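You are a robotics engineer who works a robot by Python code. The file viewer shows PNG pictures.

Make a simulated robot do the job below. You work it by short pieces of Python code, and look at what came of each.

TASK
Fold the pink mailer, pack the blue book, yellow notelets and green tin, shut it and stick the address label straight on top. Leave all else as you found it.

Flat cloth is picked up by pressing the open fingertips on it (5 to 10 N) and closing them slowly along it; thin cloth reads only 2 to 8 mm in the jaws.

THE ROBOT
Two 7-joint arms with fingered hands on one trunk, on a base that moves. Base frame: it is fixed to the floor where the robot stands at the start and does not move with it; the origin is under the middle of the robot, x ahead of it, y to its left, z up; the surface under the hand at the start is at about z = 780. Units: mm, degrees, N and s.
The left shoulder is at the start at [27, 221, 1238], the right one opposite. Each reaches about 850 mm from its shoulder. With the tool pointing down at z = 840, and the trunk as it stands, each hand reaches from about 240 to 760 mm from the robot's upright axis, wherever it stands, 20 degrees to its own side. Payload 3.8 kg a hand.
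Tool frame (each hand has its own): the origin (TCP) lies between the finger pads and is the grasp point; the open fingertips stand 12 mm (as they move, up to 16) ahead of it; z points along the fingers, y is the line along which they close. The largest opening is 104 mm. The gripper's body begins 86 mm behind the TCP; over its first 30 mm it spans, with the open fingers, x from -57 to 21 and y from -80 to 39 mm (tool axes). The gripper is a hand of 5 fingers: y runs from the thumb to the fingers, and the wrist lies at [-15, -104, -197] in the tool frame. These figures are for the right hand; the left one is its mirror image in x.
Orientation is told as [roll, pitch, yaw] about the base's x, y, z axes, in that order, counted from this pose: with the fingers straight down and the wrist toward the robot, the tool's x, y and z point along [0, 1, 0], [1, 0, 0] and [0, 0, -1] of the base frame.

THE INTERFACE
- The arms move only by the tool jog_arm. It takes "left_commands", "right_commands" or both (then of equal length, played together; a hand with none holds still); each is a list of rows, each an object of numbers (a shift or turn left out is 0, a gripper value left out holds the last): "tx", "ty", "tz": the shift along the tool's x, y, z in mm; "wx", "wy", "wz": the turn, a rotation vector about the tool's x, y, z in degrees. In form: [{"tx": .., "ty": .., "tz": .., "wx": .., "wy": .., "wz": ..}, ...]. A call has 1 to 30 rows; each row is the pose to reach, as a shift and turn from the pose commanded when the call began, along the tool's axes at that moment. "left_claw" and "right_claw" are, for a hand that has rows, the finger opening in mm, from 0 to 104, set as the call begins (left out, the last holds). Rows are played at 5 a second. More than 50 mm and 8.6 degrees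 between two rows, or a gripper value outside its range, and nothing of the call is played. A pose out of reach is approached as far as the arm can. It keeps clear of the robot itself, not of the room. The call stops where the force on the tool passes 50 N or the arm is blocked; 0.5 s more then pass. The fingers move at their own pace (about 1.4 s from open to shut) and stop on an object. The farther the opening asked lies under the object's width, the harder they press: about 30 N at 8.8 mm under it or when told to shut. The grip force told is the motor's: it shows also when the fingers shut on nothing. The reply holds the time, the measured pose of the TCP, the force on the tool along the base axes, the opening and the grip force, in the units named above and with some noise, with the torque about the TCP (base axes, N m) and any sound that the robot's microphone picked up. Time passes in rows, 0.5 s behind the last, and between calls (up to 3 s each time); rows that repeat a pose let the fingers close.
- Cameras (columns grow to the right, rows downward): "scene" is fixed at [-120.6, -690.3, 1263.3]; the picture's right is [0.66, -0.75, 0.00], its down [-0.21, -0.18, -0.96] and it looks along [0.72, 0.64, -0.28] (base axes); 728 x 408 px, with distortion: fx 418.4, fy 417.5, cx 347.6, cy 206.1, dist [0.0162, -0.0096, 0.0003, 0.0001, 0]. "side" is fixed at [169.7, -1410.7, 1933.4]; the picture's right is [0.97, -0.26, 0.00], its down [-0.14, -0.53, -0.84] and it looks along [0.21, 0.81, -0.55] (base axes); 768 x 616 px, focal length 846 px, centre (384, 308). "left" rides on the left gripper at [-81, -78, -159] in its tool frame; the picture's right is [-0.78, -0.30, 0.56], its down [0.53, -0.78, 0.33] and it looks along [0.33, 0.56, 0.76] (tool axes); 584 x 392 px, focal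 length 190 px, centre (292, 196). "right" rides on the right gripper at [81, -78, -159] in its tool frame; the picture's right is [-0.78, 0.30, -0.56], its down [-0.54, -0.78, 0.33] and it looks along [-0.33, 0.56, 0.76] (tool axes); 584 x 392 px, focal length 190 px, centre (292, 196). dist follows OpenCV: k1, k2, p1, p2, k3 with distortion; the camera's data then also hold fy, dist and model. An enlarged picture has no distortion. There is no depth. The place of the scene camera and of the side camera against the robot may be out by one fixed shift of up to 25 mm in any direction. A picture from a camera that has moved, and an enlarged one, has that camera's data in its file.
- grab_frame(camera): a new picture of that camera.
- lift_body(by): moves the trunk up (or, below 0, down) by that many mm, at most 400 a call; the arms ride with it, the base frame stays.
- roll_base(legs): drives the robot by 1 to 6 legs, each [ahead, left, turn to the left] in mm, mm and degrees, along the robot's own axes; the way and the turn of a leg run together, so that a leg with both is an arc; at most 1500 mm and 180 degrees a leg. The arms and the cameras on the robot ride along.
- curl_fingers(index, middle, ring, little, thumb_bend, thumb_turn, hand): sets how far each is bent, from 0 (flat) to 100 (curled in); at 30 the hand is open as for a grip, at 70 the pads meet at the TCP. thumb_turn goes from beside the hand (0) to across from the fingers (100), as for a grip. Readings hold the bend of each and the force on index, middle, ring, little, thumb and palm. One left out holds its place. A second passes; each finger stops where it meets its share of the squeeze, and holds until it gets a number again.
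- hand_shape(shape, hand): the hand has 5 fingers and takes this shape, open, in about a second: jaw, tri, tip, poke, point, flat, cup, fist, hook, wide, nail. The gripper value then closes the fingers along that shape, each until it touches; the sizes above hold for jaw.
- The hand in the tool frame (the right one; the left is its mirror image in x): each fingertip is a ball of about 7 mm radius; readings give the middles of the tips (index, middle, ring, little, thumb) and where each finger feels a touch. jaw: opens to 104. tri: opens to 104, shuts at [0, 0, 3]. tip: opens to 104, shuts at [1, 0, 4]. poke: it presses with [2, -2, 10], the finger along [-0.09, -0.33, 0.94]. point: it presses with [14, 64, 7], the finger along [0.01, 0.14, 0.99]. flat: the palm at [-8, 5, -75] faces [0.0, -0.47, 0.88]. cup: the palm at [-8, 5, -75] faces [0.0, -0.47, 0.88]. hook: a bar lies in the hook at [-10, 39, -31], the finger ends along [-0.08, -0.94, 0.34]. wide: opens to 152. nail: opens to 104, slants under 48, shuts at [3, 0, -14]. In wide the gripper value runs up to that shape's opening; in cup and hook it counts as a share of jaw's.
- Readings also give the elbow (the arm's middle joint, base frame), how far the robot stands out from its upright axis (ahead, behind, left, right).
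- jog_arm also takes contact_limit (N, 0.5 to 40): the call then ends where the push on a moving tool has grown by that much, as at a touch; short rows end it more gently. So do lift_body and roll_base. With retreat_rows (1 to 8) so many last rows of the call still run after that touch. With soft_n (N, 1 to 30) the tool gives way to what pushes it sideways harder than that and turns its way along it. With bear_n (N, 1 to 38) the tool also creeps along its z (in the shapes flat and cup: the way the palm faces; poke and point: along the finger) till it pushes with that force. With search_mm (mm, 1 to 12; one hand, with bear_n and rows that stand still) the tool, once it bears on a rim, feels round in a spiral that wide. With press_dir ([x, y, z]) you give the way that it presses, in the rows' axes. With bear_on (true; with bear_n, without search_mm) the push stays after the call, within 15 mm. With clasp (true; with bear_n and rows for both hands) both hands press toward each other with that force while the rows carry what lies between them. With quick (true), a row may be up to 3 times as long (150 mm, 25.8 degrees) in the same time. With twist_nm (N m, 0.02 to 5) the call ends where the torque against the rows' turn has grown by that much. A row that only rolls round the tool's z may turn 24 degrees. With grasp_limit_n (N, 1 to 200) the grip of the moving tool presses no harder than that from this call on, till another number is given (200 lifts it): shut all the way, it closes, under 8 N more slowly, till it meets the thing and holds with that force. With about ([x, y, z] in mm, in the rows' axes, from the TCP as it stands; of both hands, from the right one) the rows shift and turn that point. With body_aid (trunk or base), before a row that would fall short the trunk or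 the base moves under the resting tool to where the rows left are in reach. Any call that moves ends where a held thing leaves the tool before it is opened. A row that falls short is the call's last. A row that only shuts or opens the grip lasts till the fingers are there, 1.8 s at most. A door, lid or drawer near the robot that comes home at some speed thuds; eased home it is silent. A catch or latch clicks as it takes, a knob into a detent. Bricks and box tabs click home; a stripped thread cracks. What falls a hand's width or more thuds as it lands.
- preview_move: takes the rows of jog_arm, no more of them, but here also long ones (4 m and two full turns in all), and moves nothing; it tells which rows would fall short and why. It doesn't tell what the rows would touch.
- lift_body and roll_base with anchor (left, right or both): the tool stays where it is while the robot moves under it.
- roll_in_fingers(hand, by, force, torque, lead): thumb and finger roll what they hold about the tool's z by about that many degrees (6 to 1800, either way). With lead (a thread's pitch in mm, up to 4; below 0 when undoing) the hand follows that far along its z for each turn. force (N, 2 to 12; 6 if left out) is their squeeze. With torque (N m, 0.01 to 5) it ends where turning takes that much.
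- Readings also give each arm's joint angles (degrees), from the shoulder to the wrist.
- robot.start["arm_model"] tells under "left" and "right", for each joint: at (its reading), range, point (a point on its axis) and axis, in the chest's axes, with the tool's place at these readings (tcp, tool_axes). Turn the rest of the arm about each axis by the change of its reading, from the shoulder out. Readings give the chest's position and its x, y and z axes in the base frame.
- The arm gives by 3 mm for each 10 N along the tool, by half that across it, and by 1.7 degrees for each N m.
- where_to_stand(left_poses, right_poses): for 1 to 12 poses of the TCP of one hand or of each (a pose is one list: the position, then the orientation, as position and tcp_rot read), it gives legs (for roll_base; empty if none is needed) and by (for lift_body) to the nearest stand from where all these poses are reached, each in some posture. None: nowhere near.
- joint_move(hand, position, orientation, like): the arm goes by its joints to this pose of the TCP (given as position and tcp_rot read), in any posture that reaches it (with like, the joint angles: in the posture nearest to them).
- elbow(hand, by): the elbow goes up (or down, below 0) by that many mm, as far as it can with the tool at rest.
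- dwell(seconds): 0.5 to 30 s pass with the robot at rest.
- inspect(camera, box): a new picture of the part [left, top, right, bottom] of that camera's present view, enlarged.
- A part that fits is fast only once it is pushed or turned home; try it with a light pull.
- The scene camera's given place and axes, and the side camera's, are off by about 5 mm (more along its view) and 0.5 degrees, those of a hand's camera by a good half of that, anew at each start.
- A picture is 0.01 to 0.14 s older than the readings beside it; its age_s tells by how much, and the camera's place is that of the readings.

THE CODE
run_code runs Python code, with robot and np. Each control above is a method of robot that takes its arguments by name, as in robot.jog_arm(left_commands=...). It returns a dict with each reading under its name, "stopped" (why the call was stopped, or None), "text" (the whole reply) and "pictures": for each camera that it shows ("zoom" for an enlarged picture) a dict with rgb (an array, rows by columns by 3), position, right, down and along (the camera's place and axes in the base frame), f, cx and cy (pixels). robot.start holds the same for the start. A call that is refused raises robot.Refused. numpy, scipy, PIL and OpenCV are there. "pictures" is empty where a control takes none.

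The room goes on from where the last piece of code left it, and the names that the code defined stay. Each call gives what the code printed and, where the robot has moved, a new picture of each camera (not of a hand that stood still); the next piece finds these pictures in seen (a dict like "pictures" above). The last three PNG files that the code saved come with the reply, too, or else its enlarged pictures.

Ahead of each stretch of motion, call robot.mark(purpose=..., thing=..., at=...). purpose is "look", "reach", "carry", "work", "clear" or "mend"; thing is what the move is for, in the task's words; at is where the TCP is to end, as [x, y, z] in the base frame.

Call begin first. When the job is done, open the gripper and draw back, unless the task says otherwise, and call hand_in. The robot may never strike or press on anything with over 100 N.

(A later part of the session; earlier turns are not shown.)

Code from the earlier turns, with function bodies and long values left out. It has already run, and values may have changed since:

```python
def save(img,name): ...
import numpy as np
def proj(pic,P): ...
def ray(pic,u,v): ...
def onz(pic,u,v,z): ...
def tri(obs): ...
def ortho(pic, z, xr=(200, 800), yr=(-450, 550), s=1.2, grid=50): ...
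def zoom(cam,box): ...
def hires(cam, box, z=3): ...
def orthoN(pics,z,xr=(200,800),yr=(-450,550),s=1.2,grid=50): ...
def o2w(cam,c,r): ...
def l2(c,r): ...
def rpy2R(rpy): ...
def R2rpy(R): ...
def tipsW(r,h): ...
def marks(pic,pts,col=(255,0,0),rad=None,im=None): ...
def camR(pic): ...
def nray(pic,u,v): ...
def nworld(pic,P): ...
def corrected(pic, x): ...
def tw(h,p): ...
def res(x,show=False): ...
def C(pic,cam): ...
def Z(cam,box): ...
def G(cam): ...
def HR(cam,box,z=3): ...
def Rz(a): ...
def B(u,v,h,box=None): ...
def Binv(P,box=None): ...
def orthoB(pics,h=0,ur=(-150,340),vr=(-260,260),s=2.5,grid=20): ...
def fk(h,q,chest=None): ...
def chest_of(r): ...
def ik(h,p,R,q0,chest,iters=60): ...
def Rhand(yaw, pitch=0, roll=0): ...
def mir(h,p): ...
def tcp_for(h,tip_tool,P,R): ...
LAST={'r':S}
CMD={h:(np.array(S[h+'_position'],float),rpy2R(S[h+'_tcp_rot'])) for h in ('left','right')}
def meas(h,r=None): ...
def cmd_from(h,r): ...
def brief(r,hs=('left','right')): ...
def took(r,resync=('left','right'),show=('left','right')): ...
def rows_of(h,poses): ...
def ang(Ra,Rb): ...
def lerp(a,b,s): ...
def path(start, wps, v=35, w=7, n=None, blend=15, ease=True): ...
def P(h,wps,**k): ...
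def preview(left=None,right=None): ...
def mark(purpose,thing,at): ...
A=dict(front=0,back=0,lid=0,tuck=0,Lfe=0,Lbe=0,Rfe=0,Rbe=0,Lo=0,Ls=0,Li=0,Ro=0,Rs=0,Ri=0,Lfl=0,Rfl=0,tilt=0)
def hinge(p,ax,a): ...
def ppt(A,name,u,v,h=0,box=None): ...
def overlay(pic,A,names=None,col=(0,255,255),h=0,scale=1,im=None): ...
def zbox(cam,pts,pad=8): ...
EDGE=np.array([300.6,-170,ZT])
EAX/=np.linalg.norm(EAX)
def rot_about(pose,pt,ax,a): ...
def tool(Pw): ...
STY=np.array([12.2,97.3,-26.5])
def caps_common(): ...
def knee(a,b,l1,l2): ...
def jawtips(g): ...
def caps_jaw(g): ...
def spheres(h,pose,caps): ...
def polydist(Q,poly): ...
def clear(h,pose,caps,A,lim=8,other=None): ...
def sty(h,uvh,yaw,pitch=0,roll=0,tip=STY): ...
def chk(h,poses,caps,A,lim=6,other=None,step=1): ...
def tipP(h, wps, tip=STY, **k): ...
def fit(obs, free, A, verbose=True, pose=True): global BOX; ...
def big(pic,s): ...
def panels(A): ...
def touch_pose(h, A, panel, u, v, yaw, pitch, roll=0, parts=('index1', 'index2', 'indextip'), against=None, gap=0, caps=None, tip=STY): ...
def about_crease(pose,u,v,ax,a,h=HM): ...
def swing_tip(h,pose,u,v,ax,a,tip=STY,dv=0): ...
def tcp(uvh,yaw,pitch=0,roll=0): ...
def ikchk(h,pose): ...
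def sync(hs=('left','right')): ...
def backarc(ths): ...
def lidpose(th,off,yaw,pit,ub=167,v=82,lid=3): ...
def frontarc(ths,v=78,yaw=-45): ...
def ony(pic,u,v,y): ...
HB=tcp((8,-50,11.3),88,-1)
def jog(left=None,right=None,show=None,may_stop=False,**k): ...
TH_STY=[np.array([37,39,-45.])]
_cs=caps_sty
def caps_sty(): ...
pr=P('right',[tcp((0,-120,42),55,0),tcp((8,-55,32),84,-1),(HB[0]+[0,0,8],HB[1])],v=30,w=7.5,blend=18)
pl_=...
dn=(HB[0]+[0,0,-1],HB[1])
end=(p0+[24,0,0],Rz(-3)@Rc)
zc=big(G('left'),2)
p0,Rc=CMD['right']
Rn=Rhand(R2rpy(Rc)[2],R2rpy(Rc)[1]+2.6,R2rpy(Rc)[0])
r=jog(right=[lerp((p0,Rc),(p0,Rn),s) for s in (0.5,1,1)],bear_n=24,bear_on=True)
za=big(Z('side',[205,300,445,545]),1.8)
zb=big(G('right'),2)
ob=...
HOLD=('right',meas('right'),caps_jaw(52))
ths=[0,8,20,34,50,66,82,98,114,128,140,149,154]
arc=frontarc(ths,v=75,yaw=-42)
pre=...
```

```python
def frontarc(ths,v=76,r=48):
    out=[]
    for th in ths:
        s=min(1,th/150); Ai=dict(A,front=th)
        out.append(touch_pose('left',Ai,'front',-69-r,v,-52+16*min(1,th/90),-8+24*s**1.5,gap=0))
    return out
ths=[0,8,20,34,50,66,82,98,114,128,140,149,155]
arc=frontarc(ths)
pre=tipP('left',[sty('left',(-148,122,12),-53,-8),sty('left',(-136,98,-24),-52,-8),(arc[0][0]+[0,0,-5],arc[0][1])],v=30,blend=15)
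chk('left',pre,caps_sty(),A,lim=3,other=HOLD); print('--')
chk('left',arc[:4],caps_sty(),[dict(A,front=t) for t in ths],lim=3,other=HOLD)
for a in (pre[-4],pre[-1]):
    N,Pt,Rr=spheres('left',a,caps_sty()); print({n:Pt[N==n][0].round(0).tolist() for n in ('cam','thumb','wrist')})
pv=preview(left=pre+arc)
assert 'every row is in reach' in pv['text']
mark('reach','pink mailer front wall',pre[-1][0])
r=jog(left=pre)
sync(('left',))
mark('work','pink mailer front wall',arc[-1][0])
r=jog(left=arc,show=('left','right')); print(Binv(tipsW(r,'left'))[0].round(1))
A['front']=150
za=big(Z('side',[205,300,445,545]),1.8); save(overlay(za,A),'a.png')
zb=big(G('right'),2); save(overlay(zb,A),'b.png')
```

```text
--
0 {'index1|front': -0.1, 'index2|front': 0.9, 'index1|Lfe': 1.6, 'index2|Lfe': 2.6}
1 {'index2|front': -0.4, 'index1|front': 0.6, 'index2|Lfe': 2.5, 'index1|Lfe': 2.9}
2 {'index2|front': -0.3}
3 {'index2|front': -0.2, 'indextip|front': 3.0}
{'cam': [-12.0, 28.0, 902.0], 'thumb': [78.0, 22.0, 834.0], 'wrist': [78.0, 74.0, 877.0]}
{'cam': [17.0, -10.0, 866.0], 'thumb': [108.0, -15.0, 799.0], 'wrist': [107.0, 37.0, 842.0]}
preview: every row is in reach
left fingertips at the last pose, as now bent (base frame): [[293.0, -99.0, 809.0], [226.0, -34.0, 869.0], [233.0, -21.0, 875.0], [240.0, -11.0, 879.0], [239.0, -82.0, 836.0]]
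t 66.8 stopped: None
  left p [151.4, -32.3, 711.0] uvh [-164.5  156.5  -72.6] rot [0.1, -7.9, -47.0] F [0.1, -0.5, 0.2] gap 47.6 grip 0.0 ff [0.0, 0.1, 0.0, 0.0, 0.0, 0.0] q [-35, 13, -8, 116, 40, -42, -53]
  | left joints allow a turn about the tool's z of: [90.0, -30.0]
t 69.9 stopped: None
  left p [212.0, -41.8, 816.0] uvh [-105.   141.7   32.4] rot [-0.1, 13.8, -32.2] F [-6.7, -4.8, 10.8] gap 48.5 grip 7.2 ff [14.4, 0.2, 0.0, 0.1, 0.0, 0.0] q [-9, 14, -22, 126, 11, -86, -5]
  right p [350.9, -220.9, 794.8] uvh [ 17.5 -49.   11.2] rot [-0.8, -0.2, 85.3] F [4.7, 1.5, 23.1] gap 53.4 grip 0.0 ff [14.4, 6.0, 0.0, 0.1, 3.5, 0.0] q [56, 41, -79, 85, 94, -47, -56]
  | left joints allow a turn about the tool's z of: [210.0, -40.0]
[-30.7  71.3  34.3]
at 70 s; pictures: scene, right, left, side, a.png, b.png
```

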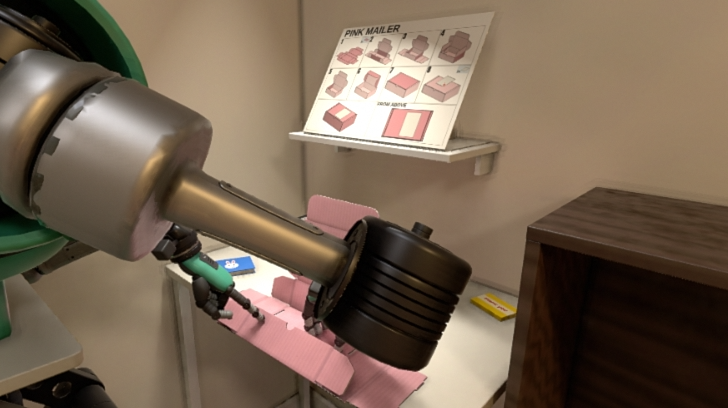

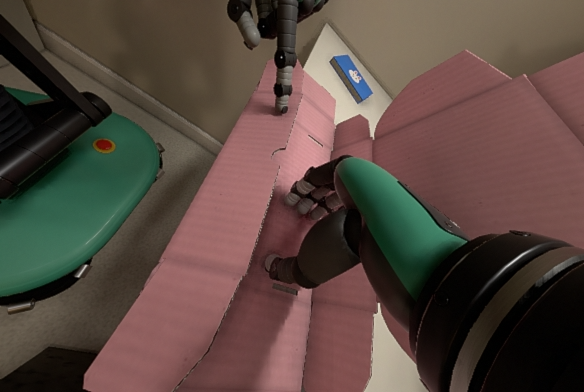

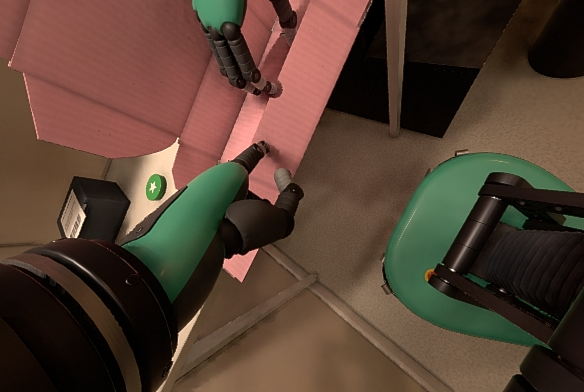

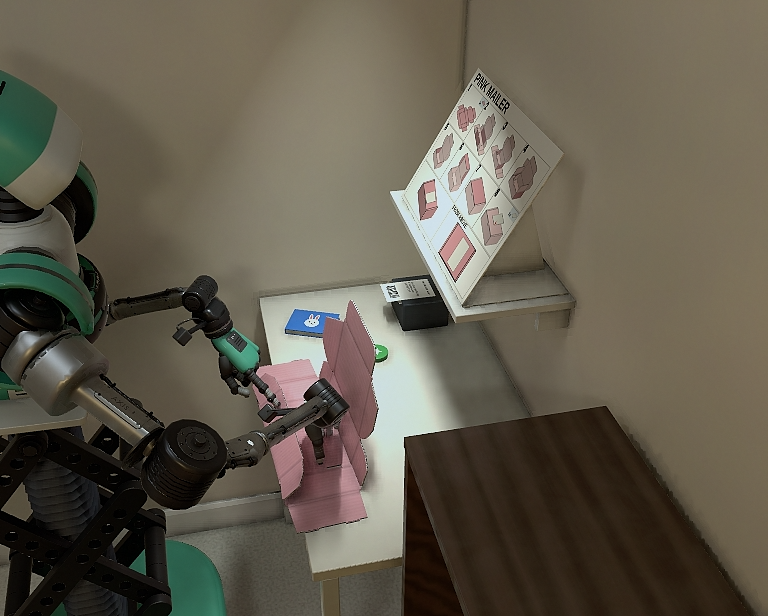

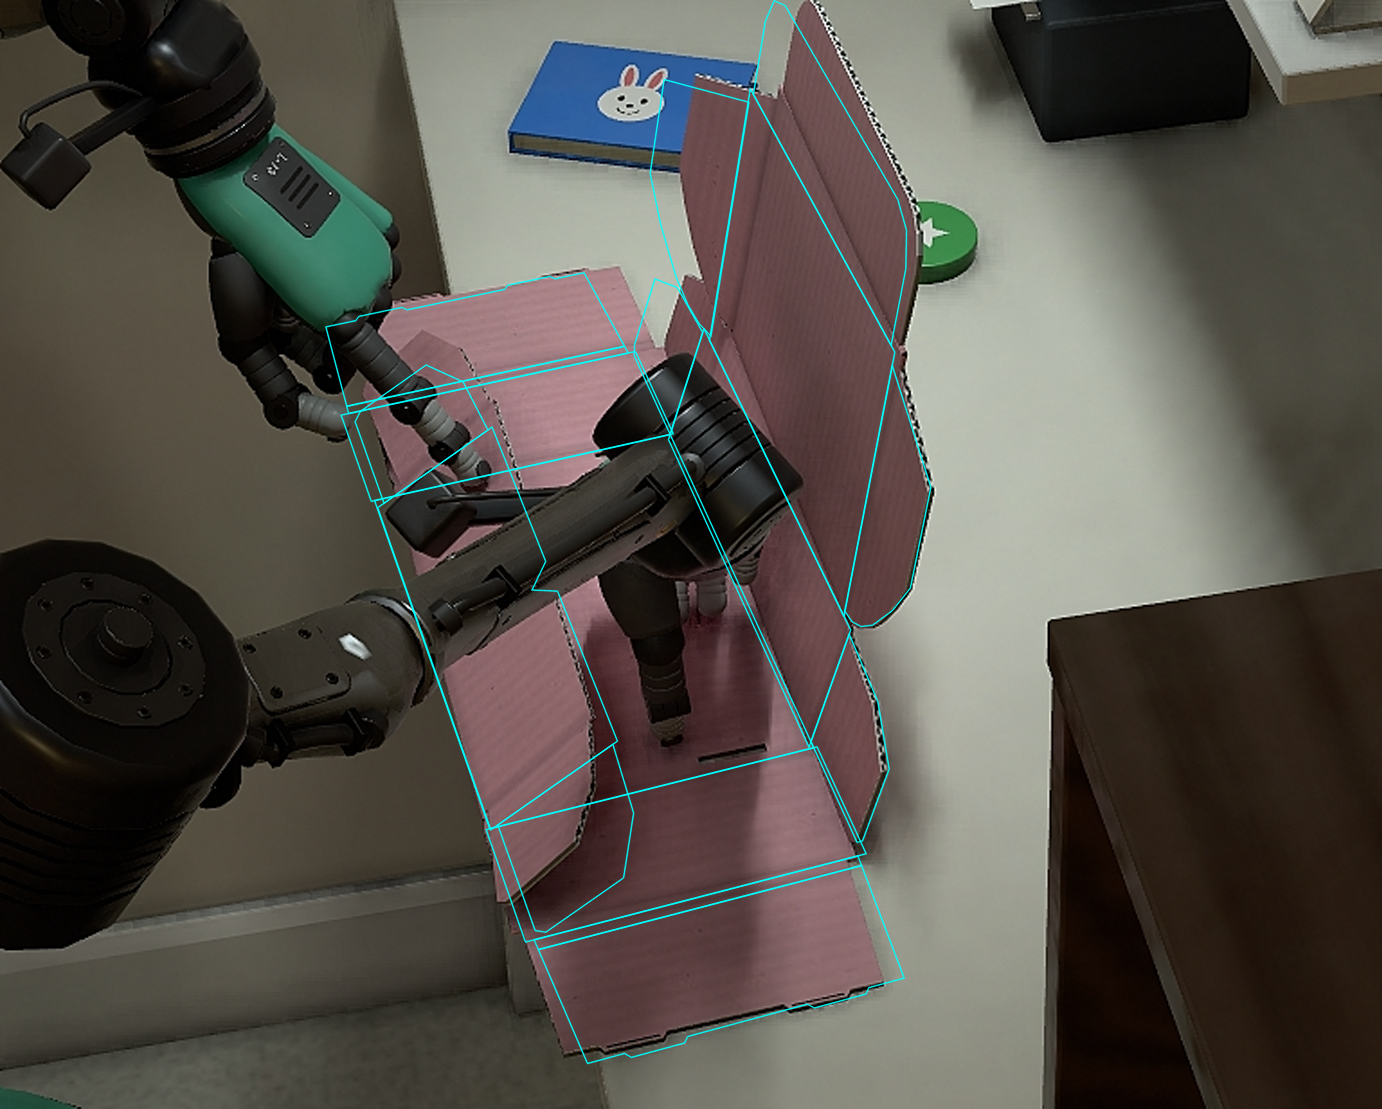

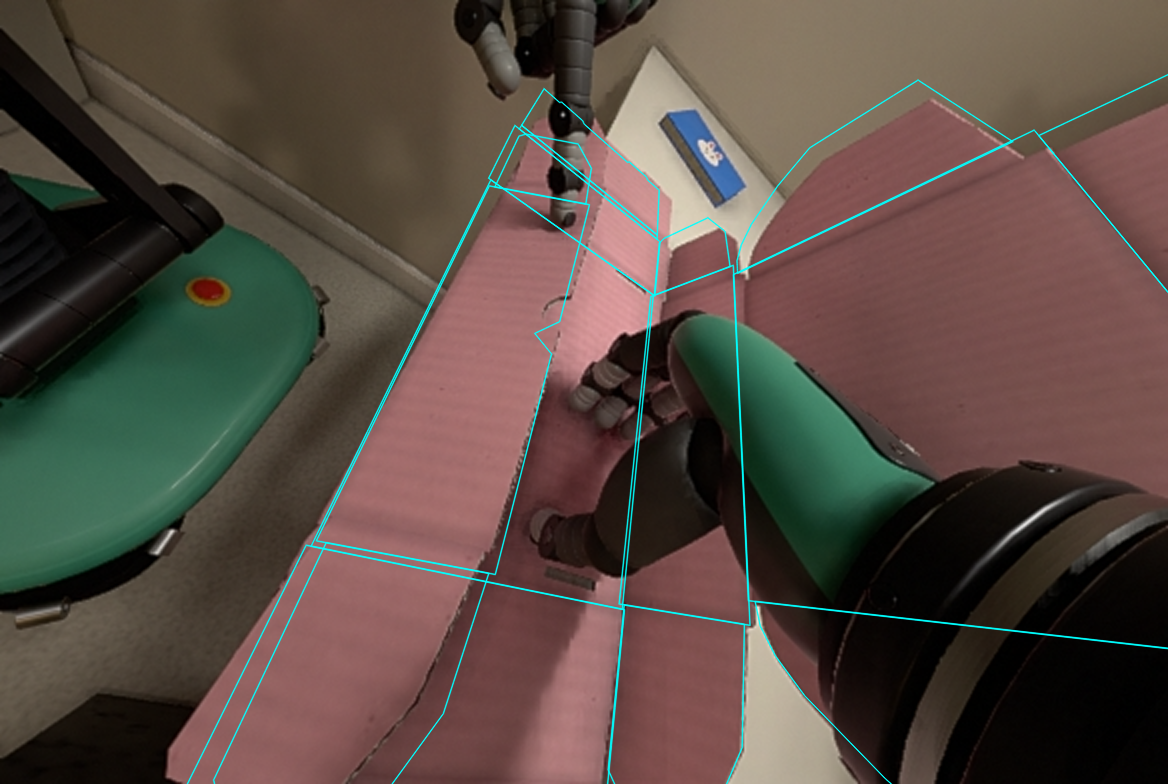

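```python
za=big(Z('side',[205,300,445,545]),1.8); save(za['rgb'],'a.png')
zb=big(G('right'),2); save(zb['rgb'],'b.png')
zc=big(Z('scene',[200,270,440,408]),1.8); save(zc['rgb'],'c.png')
```

```text
at 70 s; pictures: a.png, b.png, c.png
```

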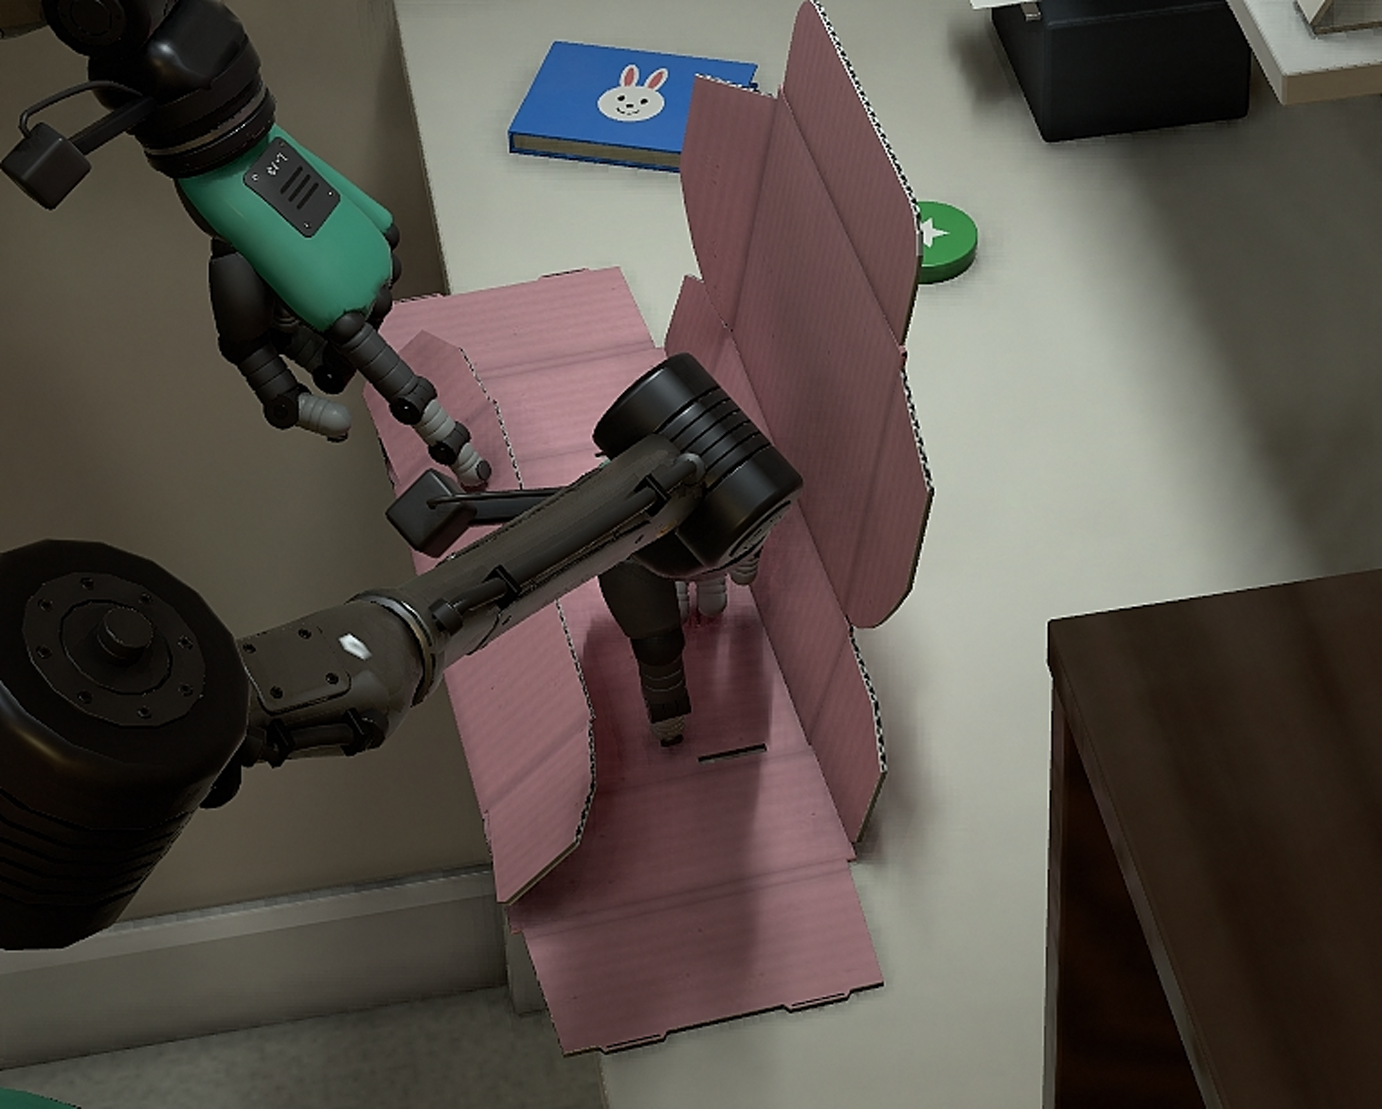

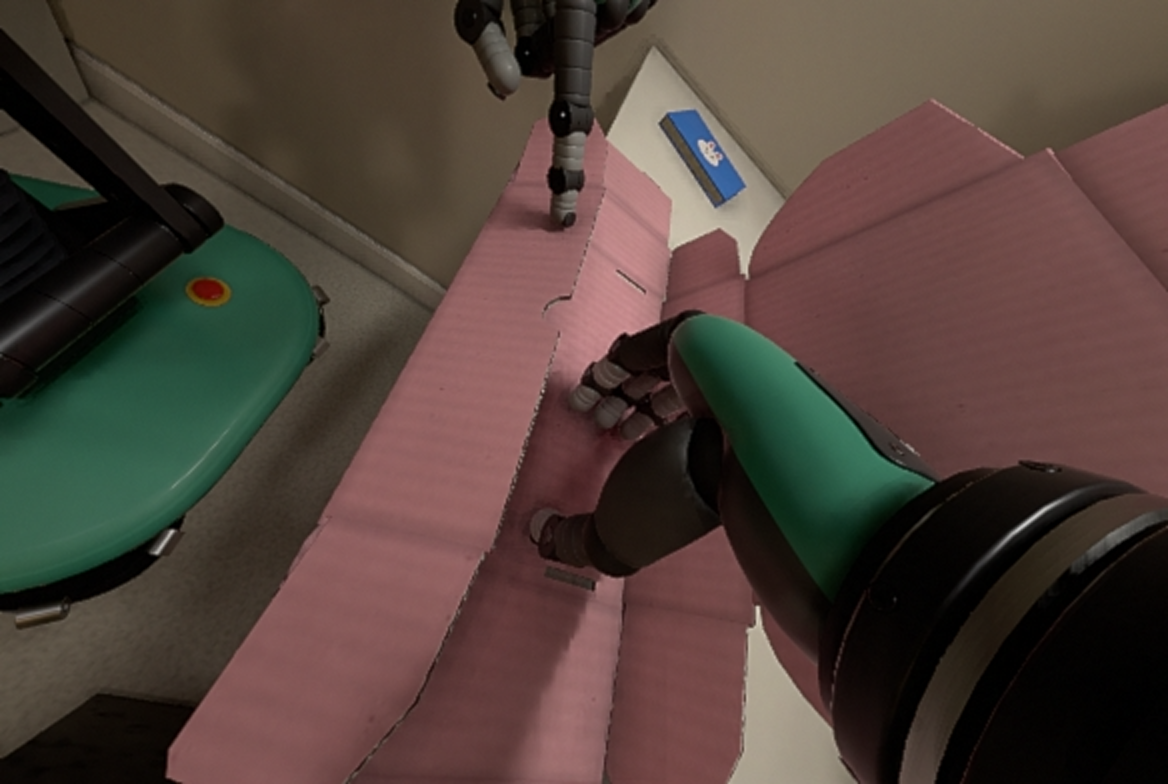

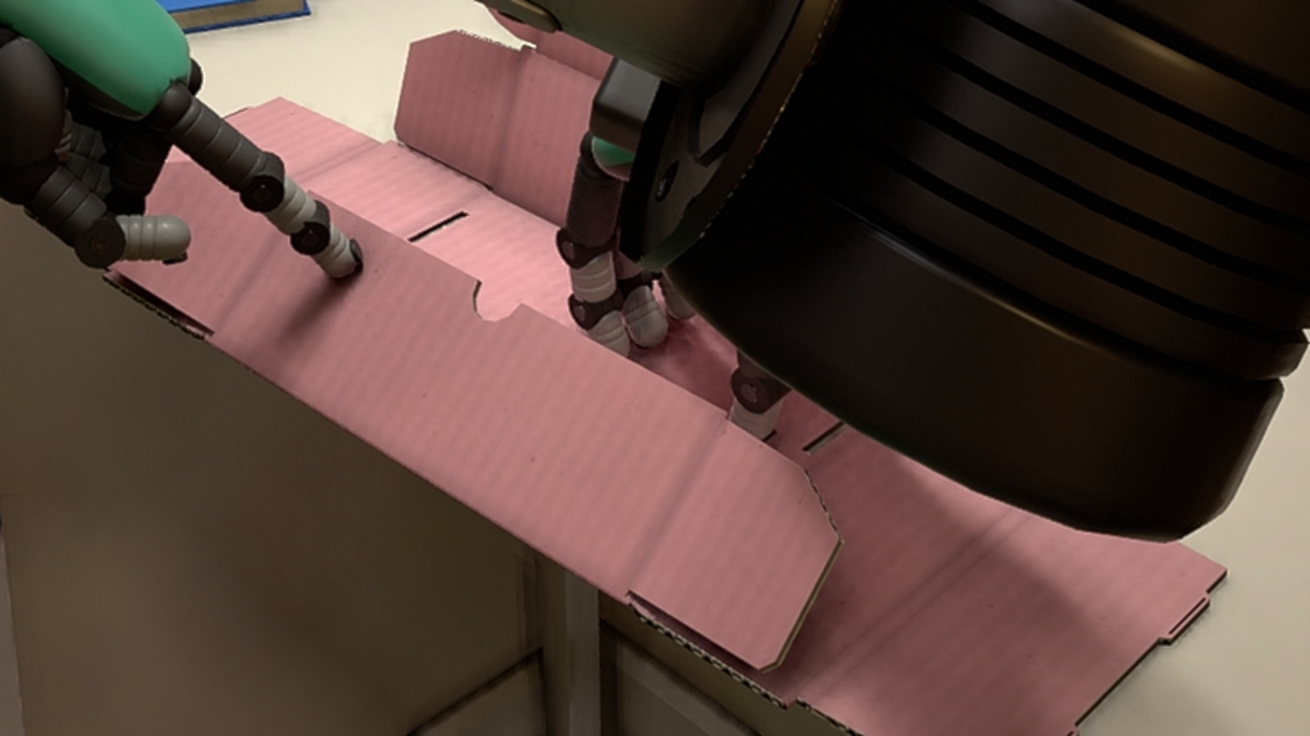

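```python
A.update(front=142,Rfe=-12,Lfe=-12)
ob=[(za,619,267,'Li',63.5,238.8,0),(za,563,1053,'Ri',-63.5,-238.8,0),(za,883,982,'Ri',63.5,-238.8,0),(za,591,717,'front',-132.3,-105.3,-3),(za,494,401,'front',-132.3,105.3,-3),(za,576,841,'Rfe',-114,-170,-3),(za,421,331,'Lfe',-114,170,-3),
(za,899,347,'lid',266,-96.5,0),(za,694,75,'Lfl',241,150.5,0),(za,928,490,'Rfl',241,-150.5,0),(za,687,277,'Lbe',114,169.5,0),
(zc,728,412,'front',-132.3,-105.3,-3),(zc,311,191,'front',-132.3,105.3,-3),(zc,836,540,'Rfe',-114,-170,-3),(zc,1226,569,'Ri',63.5,-238.8,0),(zc,279,97,'Li',63.5,238.8,0),(zc,456,31,'Lbe',114,169.5,0)]
fit(ob,['back','lid','front','Rfe','Lfe'],A)
sync(('left',))
ths=[140,130,116,100,85,72,62,55]
arc=[touch_pose('left',dict(A,front=th),'front',-69-46,76+(140-th)*0.1,-34-(140-th)*0.2,-8+24*(th/150)**1.5,gap=-3+(140-th)*0.08) for th in ths]
mark('clear','pink mailer front wall',arc[-1][0])
r=jog(left=arc,show=('left','right'))
A.update(front=74,Rfe=0,Lfe=0)
za=big(Z('side',[205,300,445,545]),1.8); save(overlay(za,A),'a.png')
zb=big(G('right'),2); save(overlay(zb,A),'b.png')
zc=big(Z('scene',[200,270,440,408]),1.8); save(overlay(zc,A),'c.png')
```

```text
c [ 333.9 -169.7] yaw 2.04 {'back': np.float64(69.8), 'lid': np.float64(10.9), 'front': np.float64(140.5), 'Rfe': np.float64(-11.0), 'Lfe': np.float64(-10.4)} err [ 0.9  0.5  0.7  1.   0.5  1.4  1.1  3.4  0.7  0.8  1.5  0.5  0.7  0.6
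  0.1  0.4 19.2]
t 72.7 stopped: None
  left p [172.5, -8.0, 782.5] uvh [-155.5  167.3   -1.1] rot [0.3, -2.7, -48.9] F [0.4, -0.5, 0.3] gap 48.3 grip 0.1 ff [0.0, 0.0, 0.1, 0.0, 0.0, 0.0] q [-29, 30, -11, 129, 36, -53, -28]
  right p [351.3, -220.4, 795.2] uvh [ 15.6 -51.3  11.6] rot [-0.5, 0.1, 85.5] F [4.6, 2.0, 25.9] gap 52.3 grip 0.0 ff [13.8, 5.0, 0.0, 0.0, 6.9, 0.0] q [56, 41, -79, 86, 94, -48, -56]
  | left joints allow a turn about the tool's z of: [250.0, -40.0]
at 73 s; pictures: scene, left, side, a.png, b.png, c.png
```

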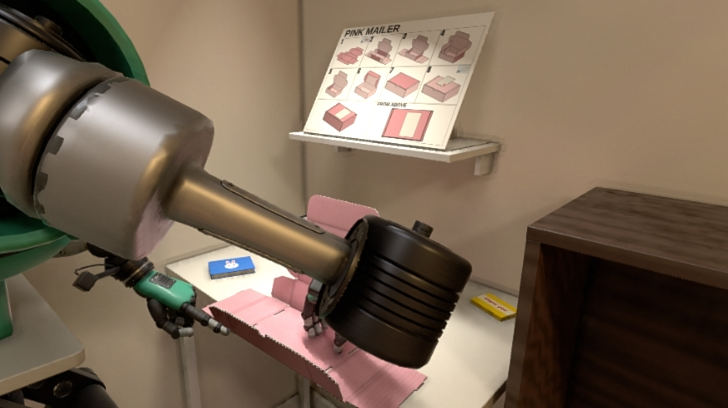

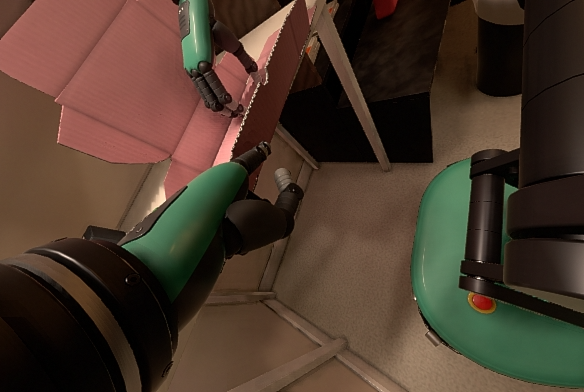

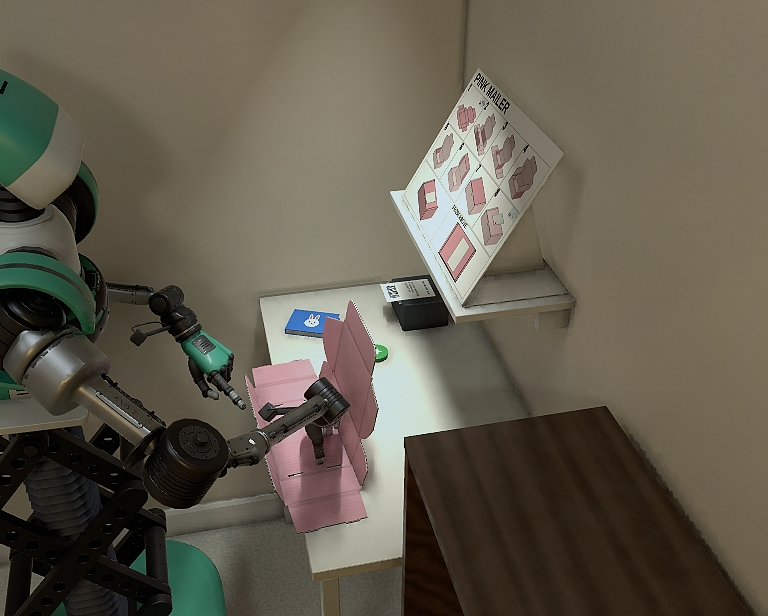

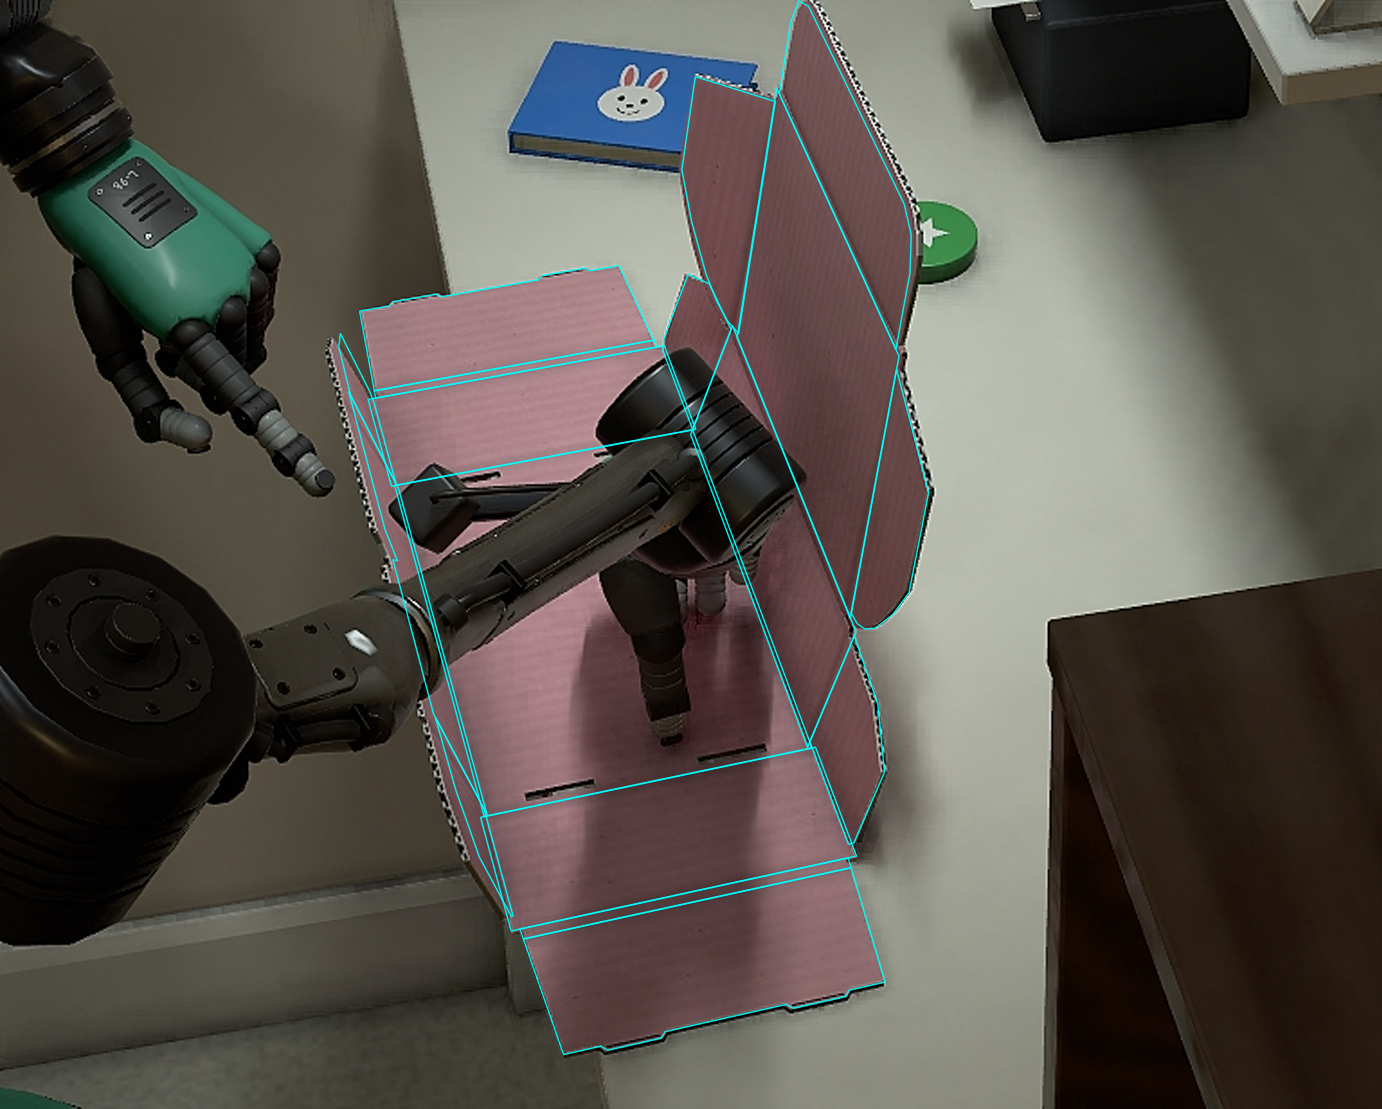

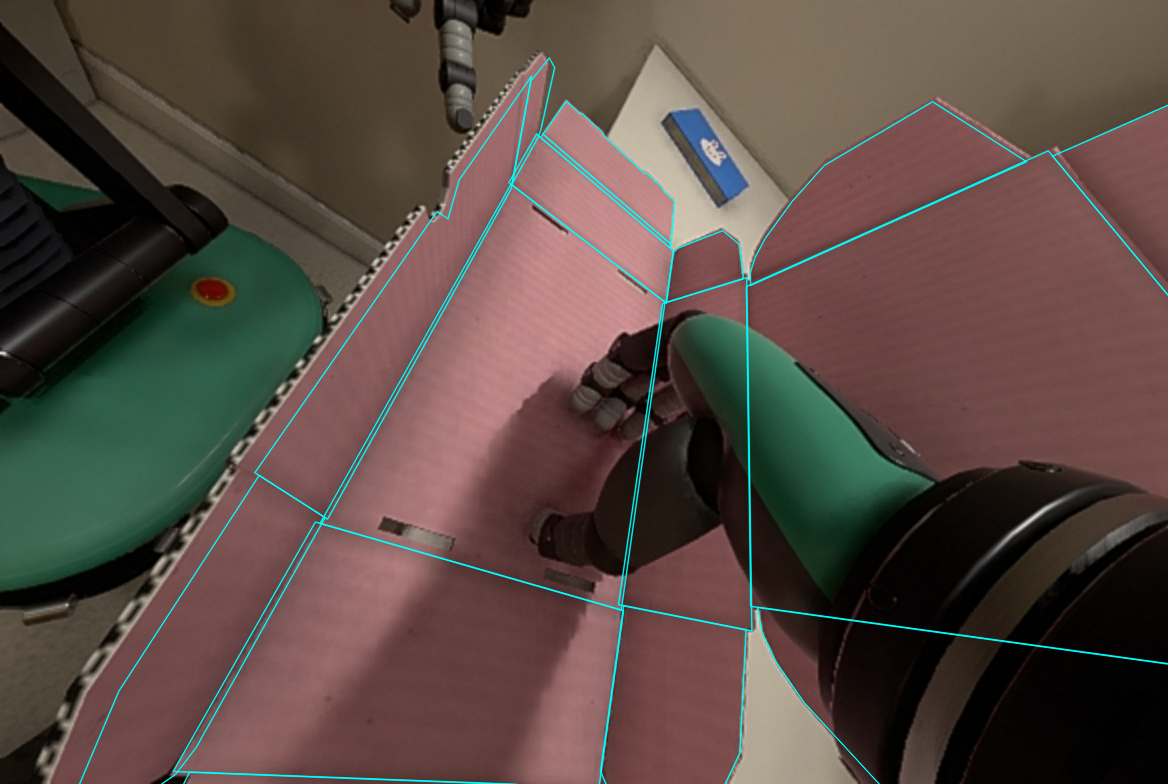

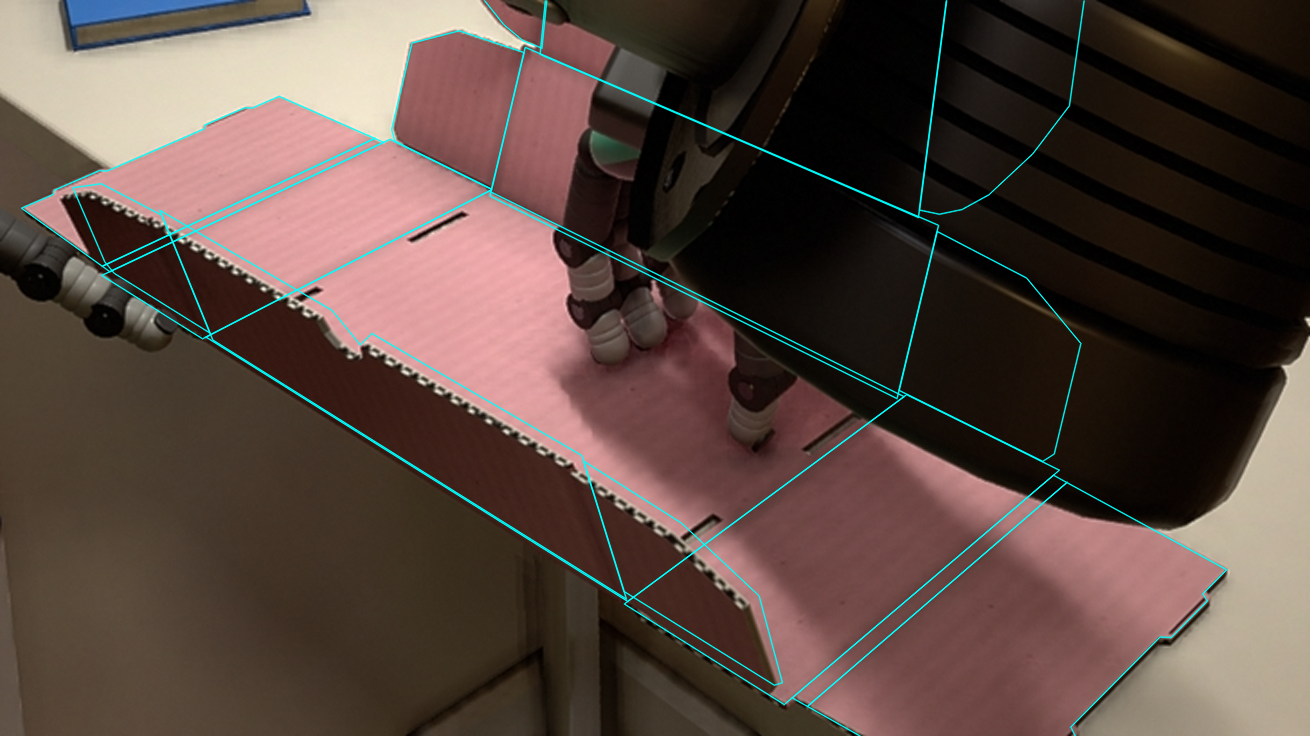

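```python
A.update(front=70.5,back=71,lid=10)
HOLD=('right',meas('right'),caps_jaw(52))
def eararc(h,name,phis,yaws,pits,s=47,z=30):
    sg=1 if name[0]=='L' else -1; u=-69-z if name[1]=='f' else 69+z
    return [touch_pose(h,dict(A,**{name:ph}),name,u,sg*(105.3+s),-sg*yw,pt,gap=0) for ph,yw,pt in zip(phis,yaws,pits)]
ph=[0,18,40,62,84,106,126,142,153]
fe=eararc('left','Lfe',ph,np.linspace(58,86,9),np.linspace(0,12,9))
for i,(a,p) in enumerate(zip(fe,ph)): print(p,Binv(a[0]+a[1]@mir('left',STY)).round(0),ikchk('left',a)[1:],{k[0]+'|'+k[1]:v for k,v in clear('left',a,caps_sty(),dict(A,Lfe=p),lim=8,other=HOLD).items()})
be=eararc('left','Lbe',ph,np.linspace(80,45,9),np.linspace(6,14,9),s=49)
for i,(a,p) in enumerate(zip(be,ph)): print(p,Binv(a[0]+a[1]@mir('left',STY)).round(0),ikchk('left',a)[1:],{k[0]+'|'+k[1]:v for k,v in clear('left',a,caps_sty(),dict(A,Lfe=75,Lbe=p),lim=8,other=HOLD).items()})
```

```text
0 [-87. 152.  24.] (0.0, 0.0) {'indextip|Lfe': 0.0, 'index2|Lfe': 1.2}
18 [-73. 153.  29.] (0.0, 0.0) {'indextip|Lfe': 0.0, 'index2|Lfe': 3.1}
40 [-57. 147.  35.] (0.0, 0.0) {'indextip|Lfe': -0.0, 'index2|Lfe': 5.2}
62 [-44. 135.  39.] (0.0, 0.0) {'indextip|Lfe': 0.0, 'index2|Lfe': 6.8}
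84 [-36. 119.  42.] (0.0, 0.0) {'indextip|Lfe': -0.0, 'index2|Lfe': 7.7}
106 [-34. 101.  43.] (0.0, 0.0) {'indextip|Lfe': 0.0, 'index2|Lfe': 7.8}
126 [-38.  85.  41.] (0.0, 0.0) {'indextip|Lfe': 0.0, 'index2|Lfe': 7.2}
142 [-45.  73.  39.] (0.0, 0.0) {'indextip|Lfe': 0.0, 'index2|Lfe': 6.4}
153 [-52.  67.  36.] (0.0, 0.0) {'indextip|Lfe': 0.0, 'index2|Lfe': 5.8}
0 [ 93. 154.  22.] (0.0, 0.0) {'index2|Lbe': -0.2, 'indextip|Lbe': 7.0}
18 [ 74. 155.  28.] (0.0, 0.0) {'index2|Lbe': -0.2, 'indextip|Lbe': 2.5}
40 [ 55. 148.  35.] (0.0, 0.0) {'indextip|Lbe': -0.0, 'index2|Lbe': 1.1}
62 [ 42. 136.  40.] (0.0, 0.0) {'indextip|Lbe': -0.0, 'index2|Lbe': 3.9}
84 [ 34. 119.  42.] (0.0, 0.0) {'indextip|Lbe': -0.0, 'index2|Lbe': 6.2}
106 [ 32. 100.  43.] (0.0, 0.0) {'indextip|Lbe': 0.0, 'index2|Lbe': 7.9}
126 [37. 83. 41.] (0.0, 0.0) {'indextip|Lbe': 0.0, 'thumb|Lfe': 0.6}
142 [44. 72. 39.] (0.0, 0.0) {'indextip|Lbe': -0.0, 'thumb|Lfe': 0.4}
153 [51. 65. 37.] (0.0, 0.0) {'indextip|Lbe': 0.0}
at 73 s; pictures: none, as the robot has not moved
```

```python
sync(('left',))
st=touch_pose('left',A,'Lfe',-69-30,105.3+45,-58,0,gap=9)
pre=tipP('left',[st],v=28)
back_=[touch_pose('left',dict(A,Lfe=p),'Lfe',-69-32,105.3+47,-86,10,gap=g) for p,g in ((135,0),(110,1),(88,3),(72,8))]
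seq=pre+fe+[fe[-1]]+back_
chk('left',pre,caps_sty(),A,lim=4)
mark('work','pink mailer left front ear',fe[-1][0])
r=jog(left=pre+fe+[fe[-1]])
zb1=big(G('right'),2); zc1=big(Z('scene',[200,260,360,360]),1.6)
save(overlay(zb1,dict(A,Lfe=145),['Lfe','front']),'a.png'); print(r['left_fingertips'][0])
sync(('left',))
mark('clear','pink mailer left front ear',back_[-1][0])
r=jog(left=back_+[sty('left',(-25,150,48),-84,8)])
A['Lfe']=75
zb=big(G('right'),2); save(overlay(zb,A,['Lfe','front']),'b.png')
zc=big(Z('scene',[200,260,360,360]),1.6); save(overlay(zc,A),'c.png')
```

```text
t 76.0 stopped: None
  left p [281.7, -2.9, 814.4] uvh [-46.2 168.5  30.8] rot [0.1, 11.9, -83.9] F [0.9, 1.0, -0.9] gap 52.6 grip 0.1 ff [0.5, 0.1, 0.0, 0.0, 0.0, 0.1] q [18, 34, -32, 106, 56, -82, -49]
  | left joints allow a turn about the tool's z of: [160.0, -130.0]
[-5.9, 100.6, -32.0]
t 78.0 stopped: None
  left p [305.8, 79.4, 819.8] uvh [-19.2 249.9  36.2] rot [0.1, 7.8, -81.9] F [-0.3, 0.1, -0.4] gap 47.2 grip 0.1 ff [0.0, 0.0, 0.1, 0.0, 0.1, 0.1] q [16, 41, -22, 100, 68, -80, -60]
  | left joints allow a turn about the tool's z of: [150.0, -150.0]
at 78 s; pictures: scene, left, side, a.png, b.png, c.png
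```

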